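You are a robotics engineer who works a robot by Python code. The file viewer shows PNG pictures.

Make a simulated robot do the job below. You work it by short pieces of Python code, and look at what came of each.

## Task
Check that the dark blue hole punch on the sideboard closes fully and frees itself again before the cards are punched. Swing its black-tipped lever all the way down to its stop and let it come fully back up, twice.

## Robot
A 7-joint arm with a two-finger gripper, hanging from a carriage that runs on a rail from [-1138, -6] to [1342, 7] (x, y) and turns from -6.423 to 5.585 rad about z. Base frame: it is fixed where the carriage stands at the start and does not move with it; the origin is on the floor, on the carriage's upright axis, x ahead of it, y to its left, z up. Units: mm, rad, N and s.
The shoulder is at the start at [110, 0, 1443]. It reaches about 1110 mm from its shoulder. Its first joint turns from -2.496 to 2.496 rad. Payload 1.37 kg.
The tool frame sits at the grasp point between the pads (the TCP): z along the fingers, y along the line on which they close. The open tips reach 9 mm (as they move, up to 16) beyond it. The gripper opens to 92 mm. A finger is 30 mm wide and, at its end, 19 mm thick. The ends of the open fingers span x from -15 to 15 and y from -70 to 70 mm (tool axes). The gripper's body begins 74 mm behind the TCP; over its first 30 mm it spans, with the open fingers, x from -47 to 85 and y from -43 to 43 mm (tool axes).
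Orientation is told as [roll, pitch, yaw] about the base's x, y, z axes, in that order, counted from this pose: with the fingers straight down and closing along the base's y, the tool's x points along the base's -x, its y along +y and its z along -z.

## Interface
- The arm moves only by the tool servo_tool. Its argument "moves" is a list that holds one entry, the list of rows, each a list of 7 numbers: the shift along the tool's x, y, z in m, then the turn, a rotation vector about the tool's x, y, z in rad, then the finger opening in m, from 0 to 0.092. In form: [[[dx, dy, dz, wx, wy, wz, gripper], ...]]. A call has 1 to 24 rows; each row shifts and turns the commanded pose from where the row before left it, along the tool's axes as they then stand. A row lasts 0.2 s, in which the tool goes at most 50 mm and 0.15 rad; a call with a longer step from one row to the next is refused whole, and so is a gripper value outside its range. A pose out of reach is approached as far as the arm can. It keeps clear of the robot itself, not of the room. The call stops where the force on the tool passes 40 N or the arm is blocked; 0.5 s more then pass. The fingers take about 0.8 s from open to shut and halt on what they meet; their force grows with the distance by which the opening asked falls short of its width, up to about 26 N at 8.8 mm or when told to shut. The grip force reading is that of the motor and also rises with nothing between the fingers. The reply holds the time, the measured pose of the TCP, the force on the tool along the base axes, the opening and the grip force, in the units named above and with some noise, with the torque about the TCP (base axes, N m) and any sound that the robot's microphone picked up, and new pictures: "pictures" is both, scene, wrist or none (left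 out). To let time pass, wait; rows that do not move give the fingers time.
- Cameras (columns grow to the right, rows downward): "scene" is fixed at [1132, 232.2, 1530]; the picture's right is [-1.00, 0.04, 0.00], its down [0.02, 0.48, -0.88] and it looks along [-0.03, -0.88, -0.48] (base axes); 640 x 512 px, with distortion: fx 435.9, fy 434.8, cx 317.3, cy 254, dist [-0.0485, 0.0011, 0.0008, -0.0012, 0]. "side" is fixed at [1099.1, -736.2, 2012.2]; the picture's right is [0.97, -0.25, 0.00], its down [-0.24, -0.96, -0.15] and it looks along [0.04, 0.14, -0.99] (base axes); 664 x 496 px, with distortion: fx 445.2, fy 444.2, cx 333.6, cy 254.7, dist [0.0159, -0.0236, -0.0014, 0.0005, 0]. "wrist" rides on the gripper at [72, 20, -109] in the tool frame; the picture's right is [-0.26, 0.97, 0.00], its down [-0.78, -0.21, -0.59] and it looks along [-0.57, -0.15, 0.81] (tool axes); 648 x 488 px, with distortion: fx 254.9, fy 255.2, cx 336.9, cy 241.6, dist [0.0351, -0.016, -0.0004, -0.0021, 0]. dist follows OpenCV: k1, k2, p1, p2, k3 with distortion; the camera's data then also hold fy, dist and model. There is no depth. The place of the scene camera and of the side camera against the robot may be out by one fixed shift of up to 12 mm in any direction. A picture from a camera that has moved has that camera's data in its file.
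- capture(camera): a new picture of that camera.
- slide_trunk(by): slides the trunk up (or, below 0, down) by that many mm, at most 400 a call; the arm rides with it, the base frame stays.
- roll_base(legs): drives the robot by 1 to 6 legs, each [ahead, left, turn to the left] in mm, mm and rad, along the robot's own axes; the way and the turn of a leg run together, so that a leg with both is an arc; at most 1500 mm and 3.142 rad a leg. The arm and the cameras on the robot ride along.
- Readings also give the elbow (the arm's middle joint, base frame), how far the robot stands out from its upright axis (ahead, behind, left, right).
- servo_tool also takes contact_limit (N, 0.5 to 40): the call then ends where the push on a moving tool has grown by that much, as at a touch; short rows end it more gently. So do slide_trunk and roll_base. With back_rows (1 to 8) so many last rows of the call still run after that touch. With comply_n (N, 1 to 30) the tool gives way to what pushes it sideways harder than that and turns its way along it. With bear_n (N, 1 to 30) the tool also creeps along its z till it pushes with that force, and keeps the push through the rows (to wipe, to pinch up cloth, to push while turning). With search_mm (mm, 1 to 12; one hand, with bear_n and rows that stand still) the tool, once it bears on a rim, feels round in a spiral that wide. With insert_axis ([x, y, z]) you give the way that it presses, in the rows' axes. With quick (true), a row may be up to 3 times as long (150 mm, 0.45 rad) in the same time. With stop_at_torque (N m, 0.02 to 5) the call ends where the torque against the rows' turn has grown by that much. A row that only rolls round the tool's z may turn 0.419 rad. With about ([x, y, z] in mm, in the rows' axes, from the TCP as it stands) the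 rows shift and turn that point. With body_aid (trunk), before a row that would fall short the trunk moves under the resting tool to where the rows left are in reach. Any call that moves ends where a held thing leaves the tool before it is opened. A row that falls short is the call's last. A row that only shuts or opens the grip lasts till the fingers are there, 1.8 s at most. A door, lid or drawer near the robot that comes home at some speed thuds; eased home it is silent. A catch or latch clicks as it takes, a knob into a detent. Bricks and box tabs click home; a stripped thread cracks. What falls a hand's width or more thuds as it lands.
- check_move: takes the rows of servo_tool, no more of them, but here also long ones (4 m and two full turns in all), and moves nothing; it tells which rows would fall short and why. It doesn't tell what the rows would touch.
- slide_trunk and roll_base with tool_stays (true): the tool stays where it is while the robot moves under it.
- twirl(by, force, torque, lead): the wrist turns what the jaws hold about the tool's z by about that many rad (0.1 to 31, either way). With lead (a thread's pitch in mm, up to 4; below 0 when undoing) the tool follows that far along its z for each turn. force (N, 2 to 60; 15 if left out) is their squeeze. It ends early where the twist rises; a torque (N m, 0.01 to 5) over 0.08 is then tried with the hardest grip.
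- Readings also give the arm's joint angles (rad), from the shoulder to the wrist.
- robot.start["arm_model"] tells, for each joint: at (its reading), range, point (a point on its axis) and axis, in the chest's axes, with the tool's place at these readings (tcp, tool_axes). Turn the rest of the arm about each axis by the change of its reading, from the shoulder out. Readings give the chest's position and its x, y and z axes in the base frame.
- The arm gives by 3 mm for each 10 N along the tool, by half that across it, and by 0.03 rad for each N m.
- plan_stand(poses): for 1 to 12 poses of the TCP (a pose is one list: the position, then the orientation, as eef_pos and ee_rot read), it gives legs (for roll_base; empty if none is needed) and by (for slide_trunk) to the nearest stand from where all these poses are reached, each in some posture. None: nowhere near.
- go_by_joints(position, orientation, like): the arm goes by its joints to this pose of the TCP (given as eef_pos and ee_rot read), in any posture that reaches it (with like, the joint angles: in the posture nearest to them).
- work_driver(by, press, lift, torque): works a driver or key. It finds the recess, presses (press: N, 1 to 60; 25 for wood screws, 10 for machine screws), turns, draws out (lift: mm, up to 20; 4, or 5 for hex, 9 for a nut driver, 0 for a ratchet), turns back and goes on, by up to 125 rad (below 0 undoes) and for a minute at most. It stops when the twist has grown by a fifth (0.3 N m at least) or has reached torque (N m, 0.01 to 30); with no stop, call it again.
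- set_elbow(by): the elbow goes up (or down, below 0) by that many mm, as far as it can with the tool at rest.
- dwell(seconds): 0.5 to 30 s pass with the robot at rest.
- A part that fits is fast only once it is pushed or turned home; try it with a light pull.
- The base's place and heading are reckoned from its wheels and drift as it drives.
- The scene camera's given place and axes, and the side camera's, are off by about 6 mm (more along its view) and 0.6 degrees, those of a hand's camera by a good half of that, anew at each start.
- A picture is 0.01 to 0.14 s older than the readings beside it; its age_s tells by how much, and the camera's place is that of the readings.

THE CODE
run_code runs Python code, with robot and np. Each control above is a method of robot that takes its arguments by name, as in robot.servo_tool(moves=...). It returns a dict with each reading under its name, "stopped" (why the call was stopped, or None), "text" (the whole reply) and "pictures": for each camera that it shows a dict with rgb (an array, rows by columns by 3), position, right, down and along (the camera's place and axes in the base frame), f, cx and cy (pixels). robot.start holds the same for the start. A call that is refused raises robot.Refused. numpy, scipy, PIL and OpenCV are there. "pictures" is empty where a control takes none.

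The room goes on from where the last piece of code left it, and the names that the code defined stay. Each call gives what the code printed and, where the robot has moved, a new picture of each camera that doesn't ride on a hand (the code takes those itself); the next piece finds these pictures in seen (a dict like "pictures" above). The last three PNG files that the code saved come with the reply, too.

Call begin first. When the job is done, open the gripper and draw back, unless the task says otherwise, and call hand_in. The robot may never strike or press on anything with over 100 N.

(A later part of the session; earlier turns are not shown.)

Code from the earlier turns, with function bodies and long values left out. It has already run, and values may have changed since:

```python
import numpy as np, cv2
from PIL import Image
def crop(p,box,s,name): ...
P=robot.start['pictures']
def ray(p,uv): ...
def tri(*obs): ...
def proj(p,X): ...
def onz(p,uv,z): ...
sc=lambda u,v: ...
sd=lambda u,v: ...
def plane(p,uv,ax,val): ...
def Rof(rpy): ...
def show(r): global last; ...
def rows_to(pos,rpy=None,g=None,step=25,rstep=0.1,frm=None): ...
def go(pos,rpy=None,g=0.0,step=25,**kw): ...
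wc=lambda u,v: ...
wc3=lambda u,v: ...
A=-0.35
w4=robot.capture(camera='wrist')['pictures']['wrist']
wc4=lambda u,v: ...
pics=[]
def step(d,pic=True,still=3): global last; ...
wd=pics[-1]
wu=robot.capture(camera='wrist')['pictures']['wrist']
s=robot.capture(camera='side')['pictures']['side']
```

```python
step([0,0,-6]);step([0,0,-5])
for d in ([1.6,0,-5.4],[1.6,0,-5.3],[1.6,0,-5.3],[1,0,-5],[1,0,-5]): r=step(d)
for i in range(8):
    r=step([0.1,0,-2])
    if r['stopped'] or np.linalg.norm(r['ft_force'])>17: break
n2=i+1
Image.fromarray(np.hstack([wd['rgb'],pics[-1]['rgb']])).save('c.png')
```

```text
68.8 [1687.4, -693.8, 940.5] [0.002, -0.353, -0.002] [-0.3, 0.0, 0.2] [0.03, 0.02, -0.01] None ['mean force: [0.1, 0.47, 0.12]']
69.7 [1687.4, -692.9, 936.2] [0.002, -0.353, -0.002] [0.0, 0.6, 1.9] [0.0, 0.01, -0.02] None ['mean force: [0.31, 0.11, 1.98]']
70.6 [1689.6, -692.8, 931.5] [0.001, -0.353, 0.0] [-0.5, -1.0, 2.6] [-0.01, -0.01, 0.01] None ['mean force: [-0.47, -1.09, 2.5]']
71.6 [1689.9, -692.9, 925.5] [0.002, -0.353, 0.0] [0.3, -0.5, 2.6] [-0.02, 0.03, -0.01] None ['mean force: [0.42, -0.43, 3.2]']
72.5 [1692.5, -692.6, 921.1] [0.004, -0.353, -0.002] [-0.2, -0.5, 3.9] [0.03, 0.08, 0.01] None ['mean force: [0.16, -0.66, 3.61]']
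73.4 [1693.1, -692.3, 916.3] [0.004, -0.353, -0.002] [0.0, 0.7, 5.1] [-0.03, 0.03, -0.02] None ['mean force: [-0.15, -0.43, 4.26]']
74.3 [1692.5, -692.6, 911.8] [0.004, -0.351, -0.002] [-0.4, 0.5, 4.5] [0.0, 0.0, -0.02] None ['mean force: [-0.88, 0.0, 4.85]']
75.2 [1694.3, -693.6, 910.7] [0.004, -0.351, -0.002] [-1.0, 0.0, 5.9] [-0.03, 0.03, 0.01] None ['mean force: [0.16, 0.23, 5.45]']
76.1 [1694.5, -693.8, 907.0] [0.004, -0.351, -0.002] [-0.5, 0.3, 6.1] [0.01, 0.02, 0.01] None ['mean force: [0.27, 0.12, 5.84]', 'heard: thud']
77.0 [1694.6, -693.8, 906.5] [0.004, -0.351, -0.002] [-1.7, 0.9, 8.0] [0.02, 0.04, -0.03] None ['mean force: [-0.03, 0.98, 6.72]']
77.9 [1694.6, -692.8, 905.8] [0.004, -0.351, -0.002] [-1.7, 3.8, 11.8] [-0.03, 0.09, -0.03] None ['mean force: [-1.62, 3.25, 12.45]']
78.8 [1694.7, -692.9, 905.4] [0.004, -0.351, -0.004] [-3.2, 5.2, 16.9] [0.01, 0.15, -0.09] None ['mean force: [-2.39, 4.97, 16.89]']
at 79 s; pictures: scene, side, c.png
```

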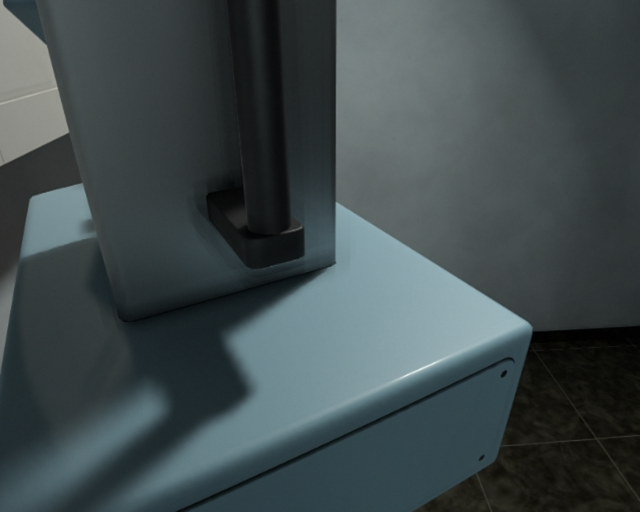

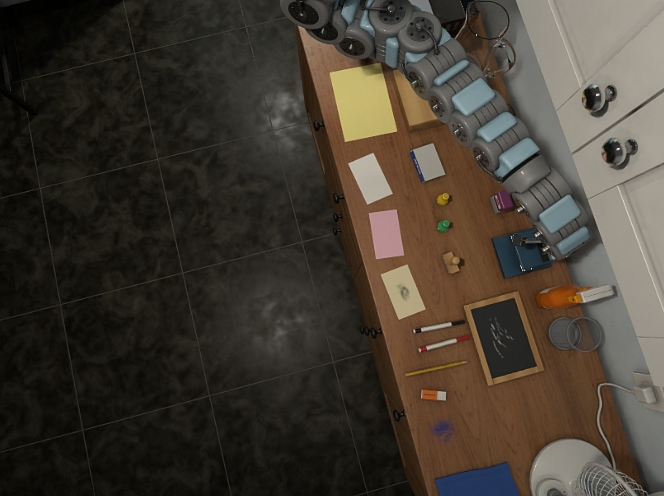

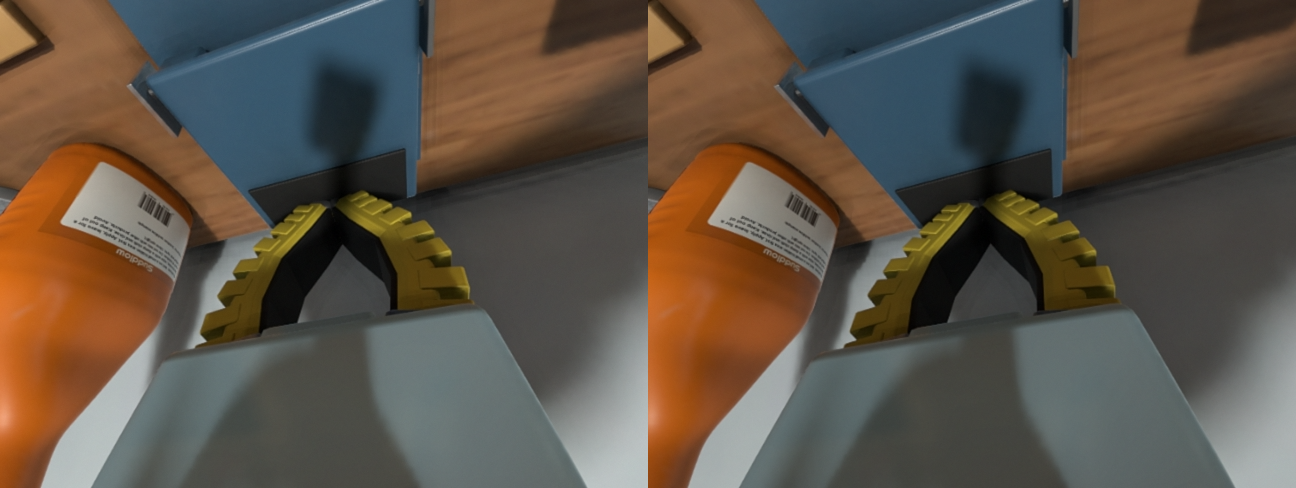

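```python
step([-0.05*n2,0,n2]);step([-0.05*n2,0,n2])
for d in ([-1,0,5],[-1,0,5],[-1.6,0,5.3],[-1.6,0,5.3],[-1.6,0,5.4],[0,0,5],[0,0,6]): step(d)
r=robot.dwell(seconds=1.5);show(r)
wu2=robot.capture(camera='wrist')['pictures']['wrist']
Image.fromarray(np.hstack([w4['rgb'],wu2['rgb']])).save('c.png')
```

```text
79.7 [1694.6, -692.9, 906.1] [0.004, -0.351, -0.002] [0.3, 0.9, 6.1] [0.03, 0.07, 0.01] None ['mean force: [-0.34, 0.88, 6.25]']
80.6 [1693.7, -693.4, 912.0] [0.004, -0.351, -0.002] [-1.1, 0.5, 4.9] [0.0, 0.04, -0.03] None ['mean force: [-0.32, 0.39, 5.62]']
81.5 [1693.1, -693.3, 916.3] [0.004, -0.353, -0.002] [-0.6, -0.8, 4.5] [-0.04, 0.06, 0.0] None ['mean force: [-0.19, 0.14, 4.6]']
82.4 [1692.3, -692.8, 921.4] [0.004, -0.353, -0.002] [0.1, -0.3, 3.9] [-0.01, 0.05, 0.06] None ['mean force: [-0.7, 0.15, 3.97]']
83.3 [1690.9, -691.9, 925.0] [0.002, -0.353, -0.002] [-0.4, -0.7, 3.1] [-0.01, -0.04, -0.06] None ['mean force: [-0.27, 0.68, 3.09]']
84.2 [1689.5, -693.5, 931.3] [0.002, -0.351, -0.002] [-1.1, 0.8, 2.0] [0.0, 0.03, -0.01] None ['mean force: [-1.12, 0.43, 2.8]']
85.1 [1687.2, -692.5, 937.3] [0.002, -0.351, -0.002] [-1.1, 0.2, 2.0] [0.01, 0.01, 0.0] None ['mean force: [-1.11, 0.46, 1.4]']
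86.0 [1687.5, -692.7, 940.6] [0.002, -0.353, -0.002] [0.7, -0.1, -0.8] [0.02, -0.02, -0.02] None ['mean force: [-0.22, 0.17, 0.2]']
86.9 [1687.5, -692.5, 947.4] [0.002, -0.353, -0.002] [0.6, -0.6, 0.5] [0.01, -0.03, 0.02] None ['mean force: [-0.32, -0.01, -0.21]']
{'stopped': None, 'time_s': 88.4, 'eef_pos': [1687.5, -692.5, 947.3], 'ee_rot': [0.002, -0.353, -0.002], 'ft_force': [0.3, -1.0, 0.0], 'wrist_torque': [0.02, -0.03, 0.01], 'gripper_width': 0.0, 'joint angles': [-0.606, 0.569, 0.365, 0.016, 0.244, -0.539, -1.216], 'elbow': [1508.8, -485.4, 1202.1], 'robot x, y, heading': [1189.6, 3.6, -1.115]}
at 88 s; pictures: scene, side, c.png
```

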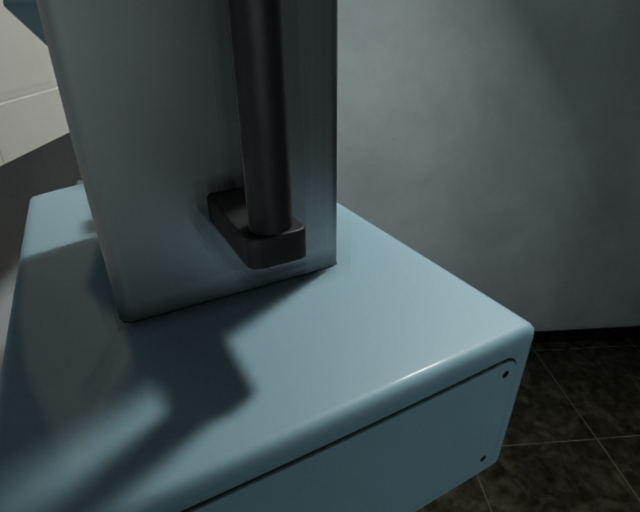

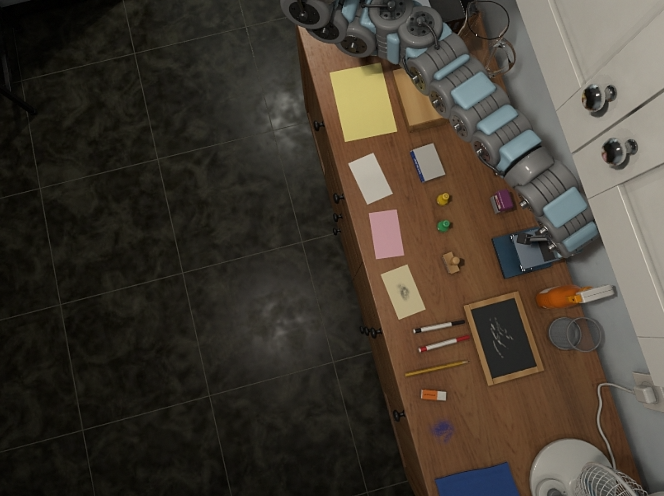

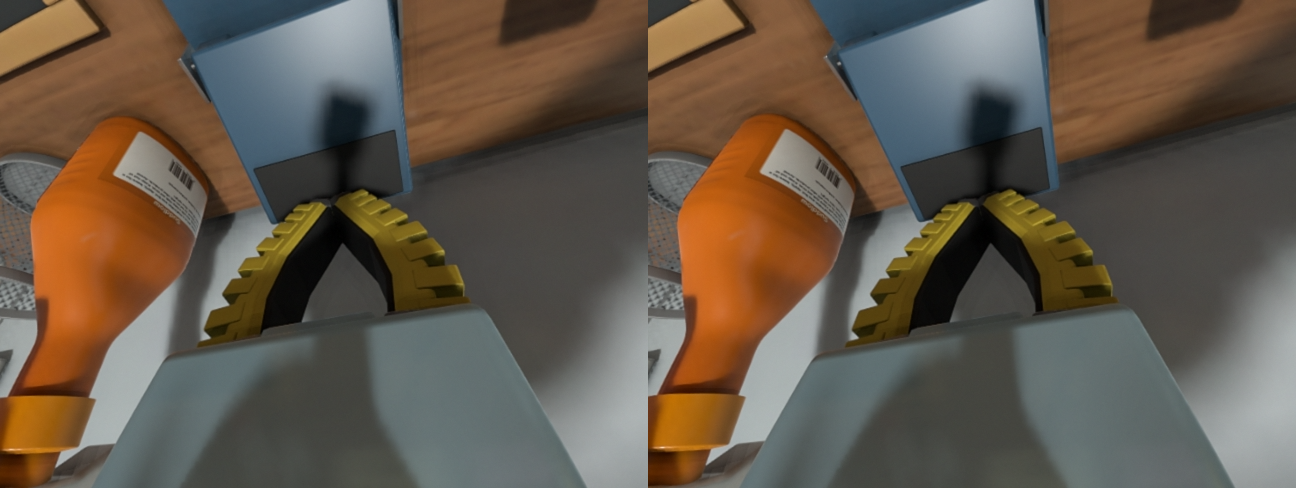

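```python
r=go([1670,-688,980],[0,A,0],0.0,contact_limit=8)
h=r['robot x, y, heading'][2]
r=robot.roll_base(legs=[[-300*np.cos(h),300*np.sin(h),0]],contact_limit=10);show(r)
if not r['stopped']:
    h=r['robot x, y, heading'][2]
    r=robot.roll_base(legs=[[-400*np.cos(h),400*np.sin(h),0]]);show(r)
    r=robot.servo_tool(moves=[[[0,0,0,0,0,0,0.092]]]);show(r)
s=robot.capture(camera='side')['pictures']['side'];c=robot.capture(camera='scene')['pictures']['scene']
def pair(p,q,box,k,name):
    ims=[np.array(Image.fromarray(x['rgb']).crop(box).resize(((box[2]-box[0])*k,(box[3]-box[1])*k),Image.BICUBIC)) for x in(p,q)]
    Image.fromarray(np.hstack(ims)).save(name)
pair(P['scene'],c,(50,260,190,380),5,'a.png');pair(P['side'],s,(320,0,664,496),2,'b.png')
```

```text
{'stopped': None, 'time_s': 90.3, 'eef_pos': [1669.8, -688.8, 980.4], 'ee_rot': [0.001, -0.353, 0.0], 'ft_force': [-0.5, 0.4, -0.2], 'wrist_torque': [0.0, -0.02, -0.02], 'gripper_width': 0.0, 'joint angles': [-0.675, 0.571, 0.421, 0.045, 0.236, -0.581, -1.232], 'elbow': [1504.1, -475.2, 1212.7], 'robot x, y, heading': [1189.6, 3.6, -1.115]}
{'stopped': None, 'time_s': 96.9, 'eef_pos': [1366.2, -690.8, 979.1], 'ee_rot': [0.002, -0.353, -0.004], 'ft_force': [-0.3, -0.6, 0.1], 'wrist_torque': [0.01, 0.0, -0.04], 'gripper_width': 0.0, 'joint angles': [-0.677, 0.571, 0.422, 0.045, 0.236, -0.581, -1.232], 'elbow': [1202.0, -475.6, 1211.7], 'robot x, y, heading': [886.7, 4.7, -1.12]}
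{'stopped': None, 'time_s': 99.7, 'eef_pos': [966.8, -691.8, 980.9], 'ee_rot': [0.002, -0.353, -0.004], 'ft_force': [0.0, 0.2, 0.3], 'wrist_torque': [0.01, 0.0, -0.01], 'gripper_width': 0.0, 'joint angles': [-0.679, 0.571, 0.422, 0.045, 0.236, -0.581, -1.232], 'elbow': [803.9, -480.8, 1213.5], 'robot x, y, heading': [490.0, 1.9, -1.123]}
{'stopped': None, 'time_s': 100.6, 'eef_pos': [966.3, -691.9, 980.9], 'ee_rot': [0.002, -0.353, -0.004], 'ft_force': [1.0, -0.8, 0.6], 'wrist_torque': [0.0, -0.02, 0.0], 'gripper_width': 92.0, 'joint angles': [-0.679, 0.571, 0.422, 0.045, 0.236, -0.581, -1.232], 'elbow': [803.9, -480.8, 1213.5], 'robot x, y, heading': [489.5, 1.9, -1.123]}
at 101 s; pictures: scene, side, a.png, b.png
```

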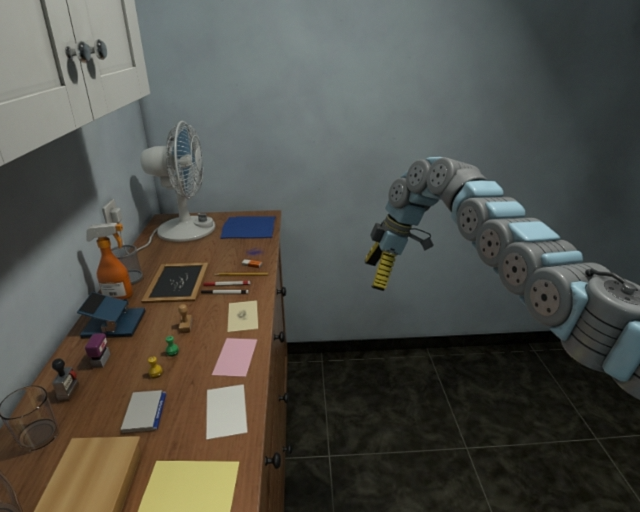

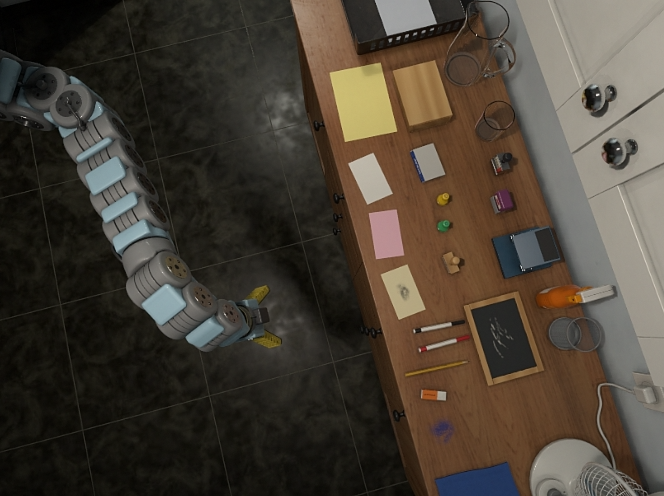

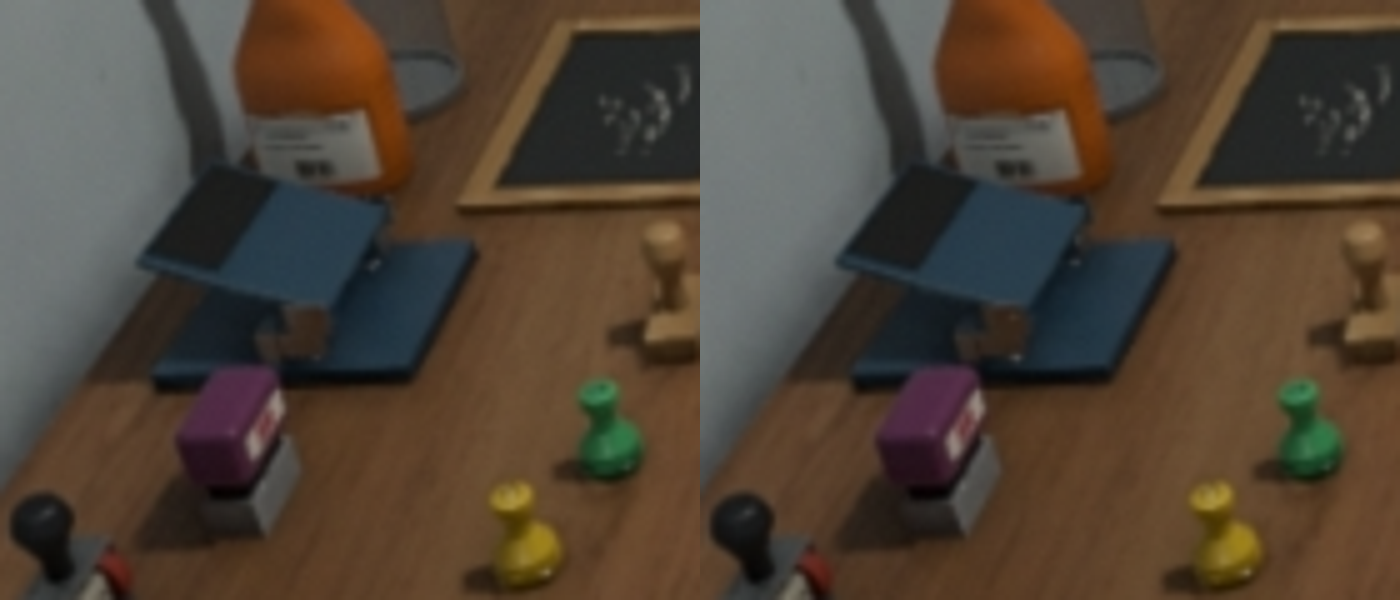

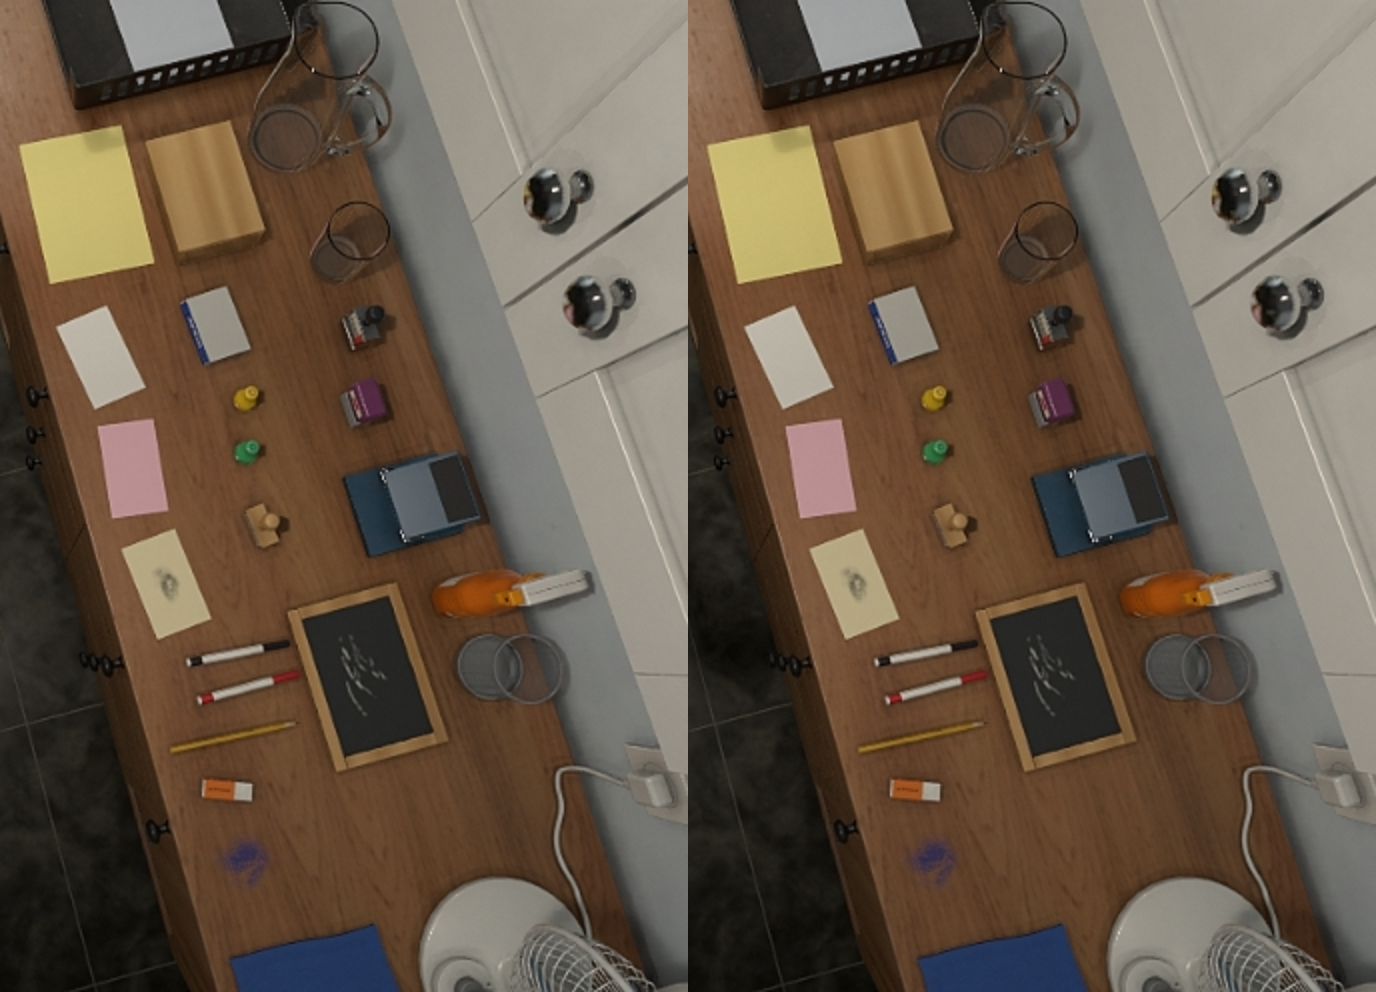

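Request:
hand_in()

```text
Handed in.
```

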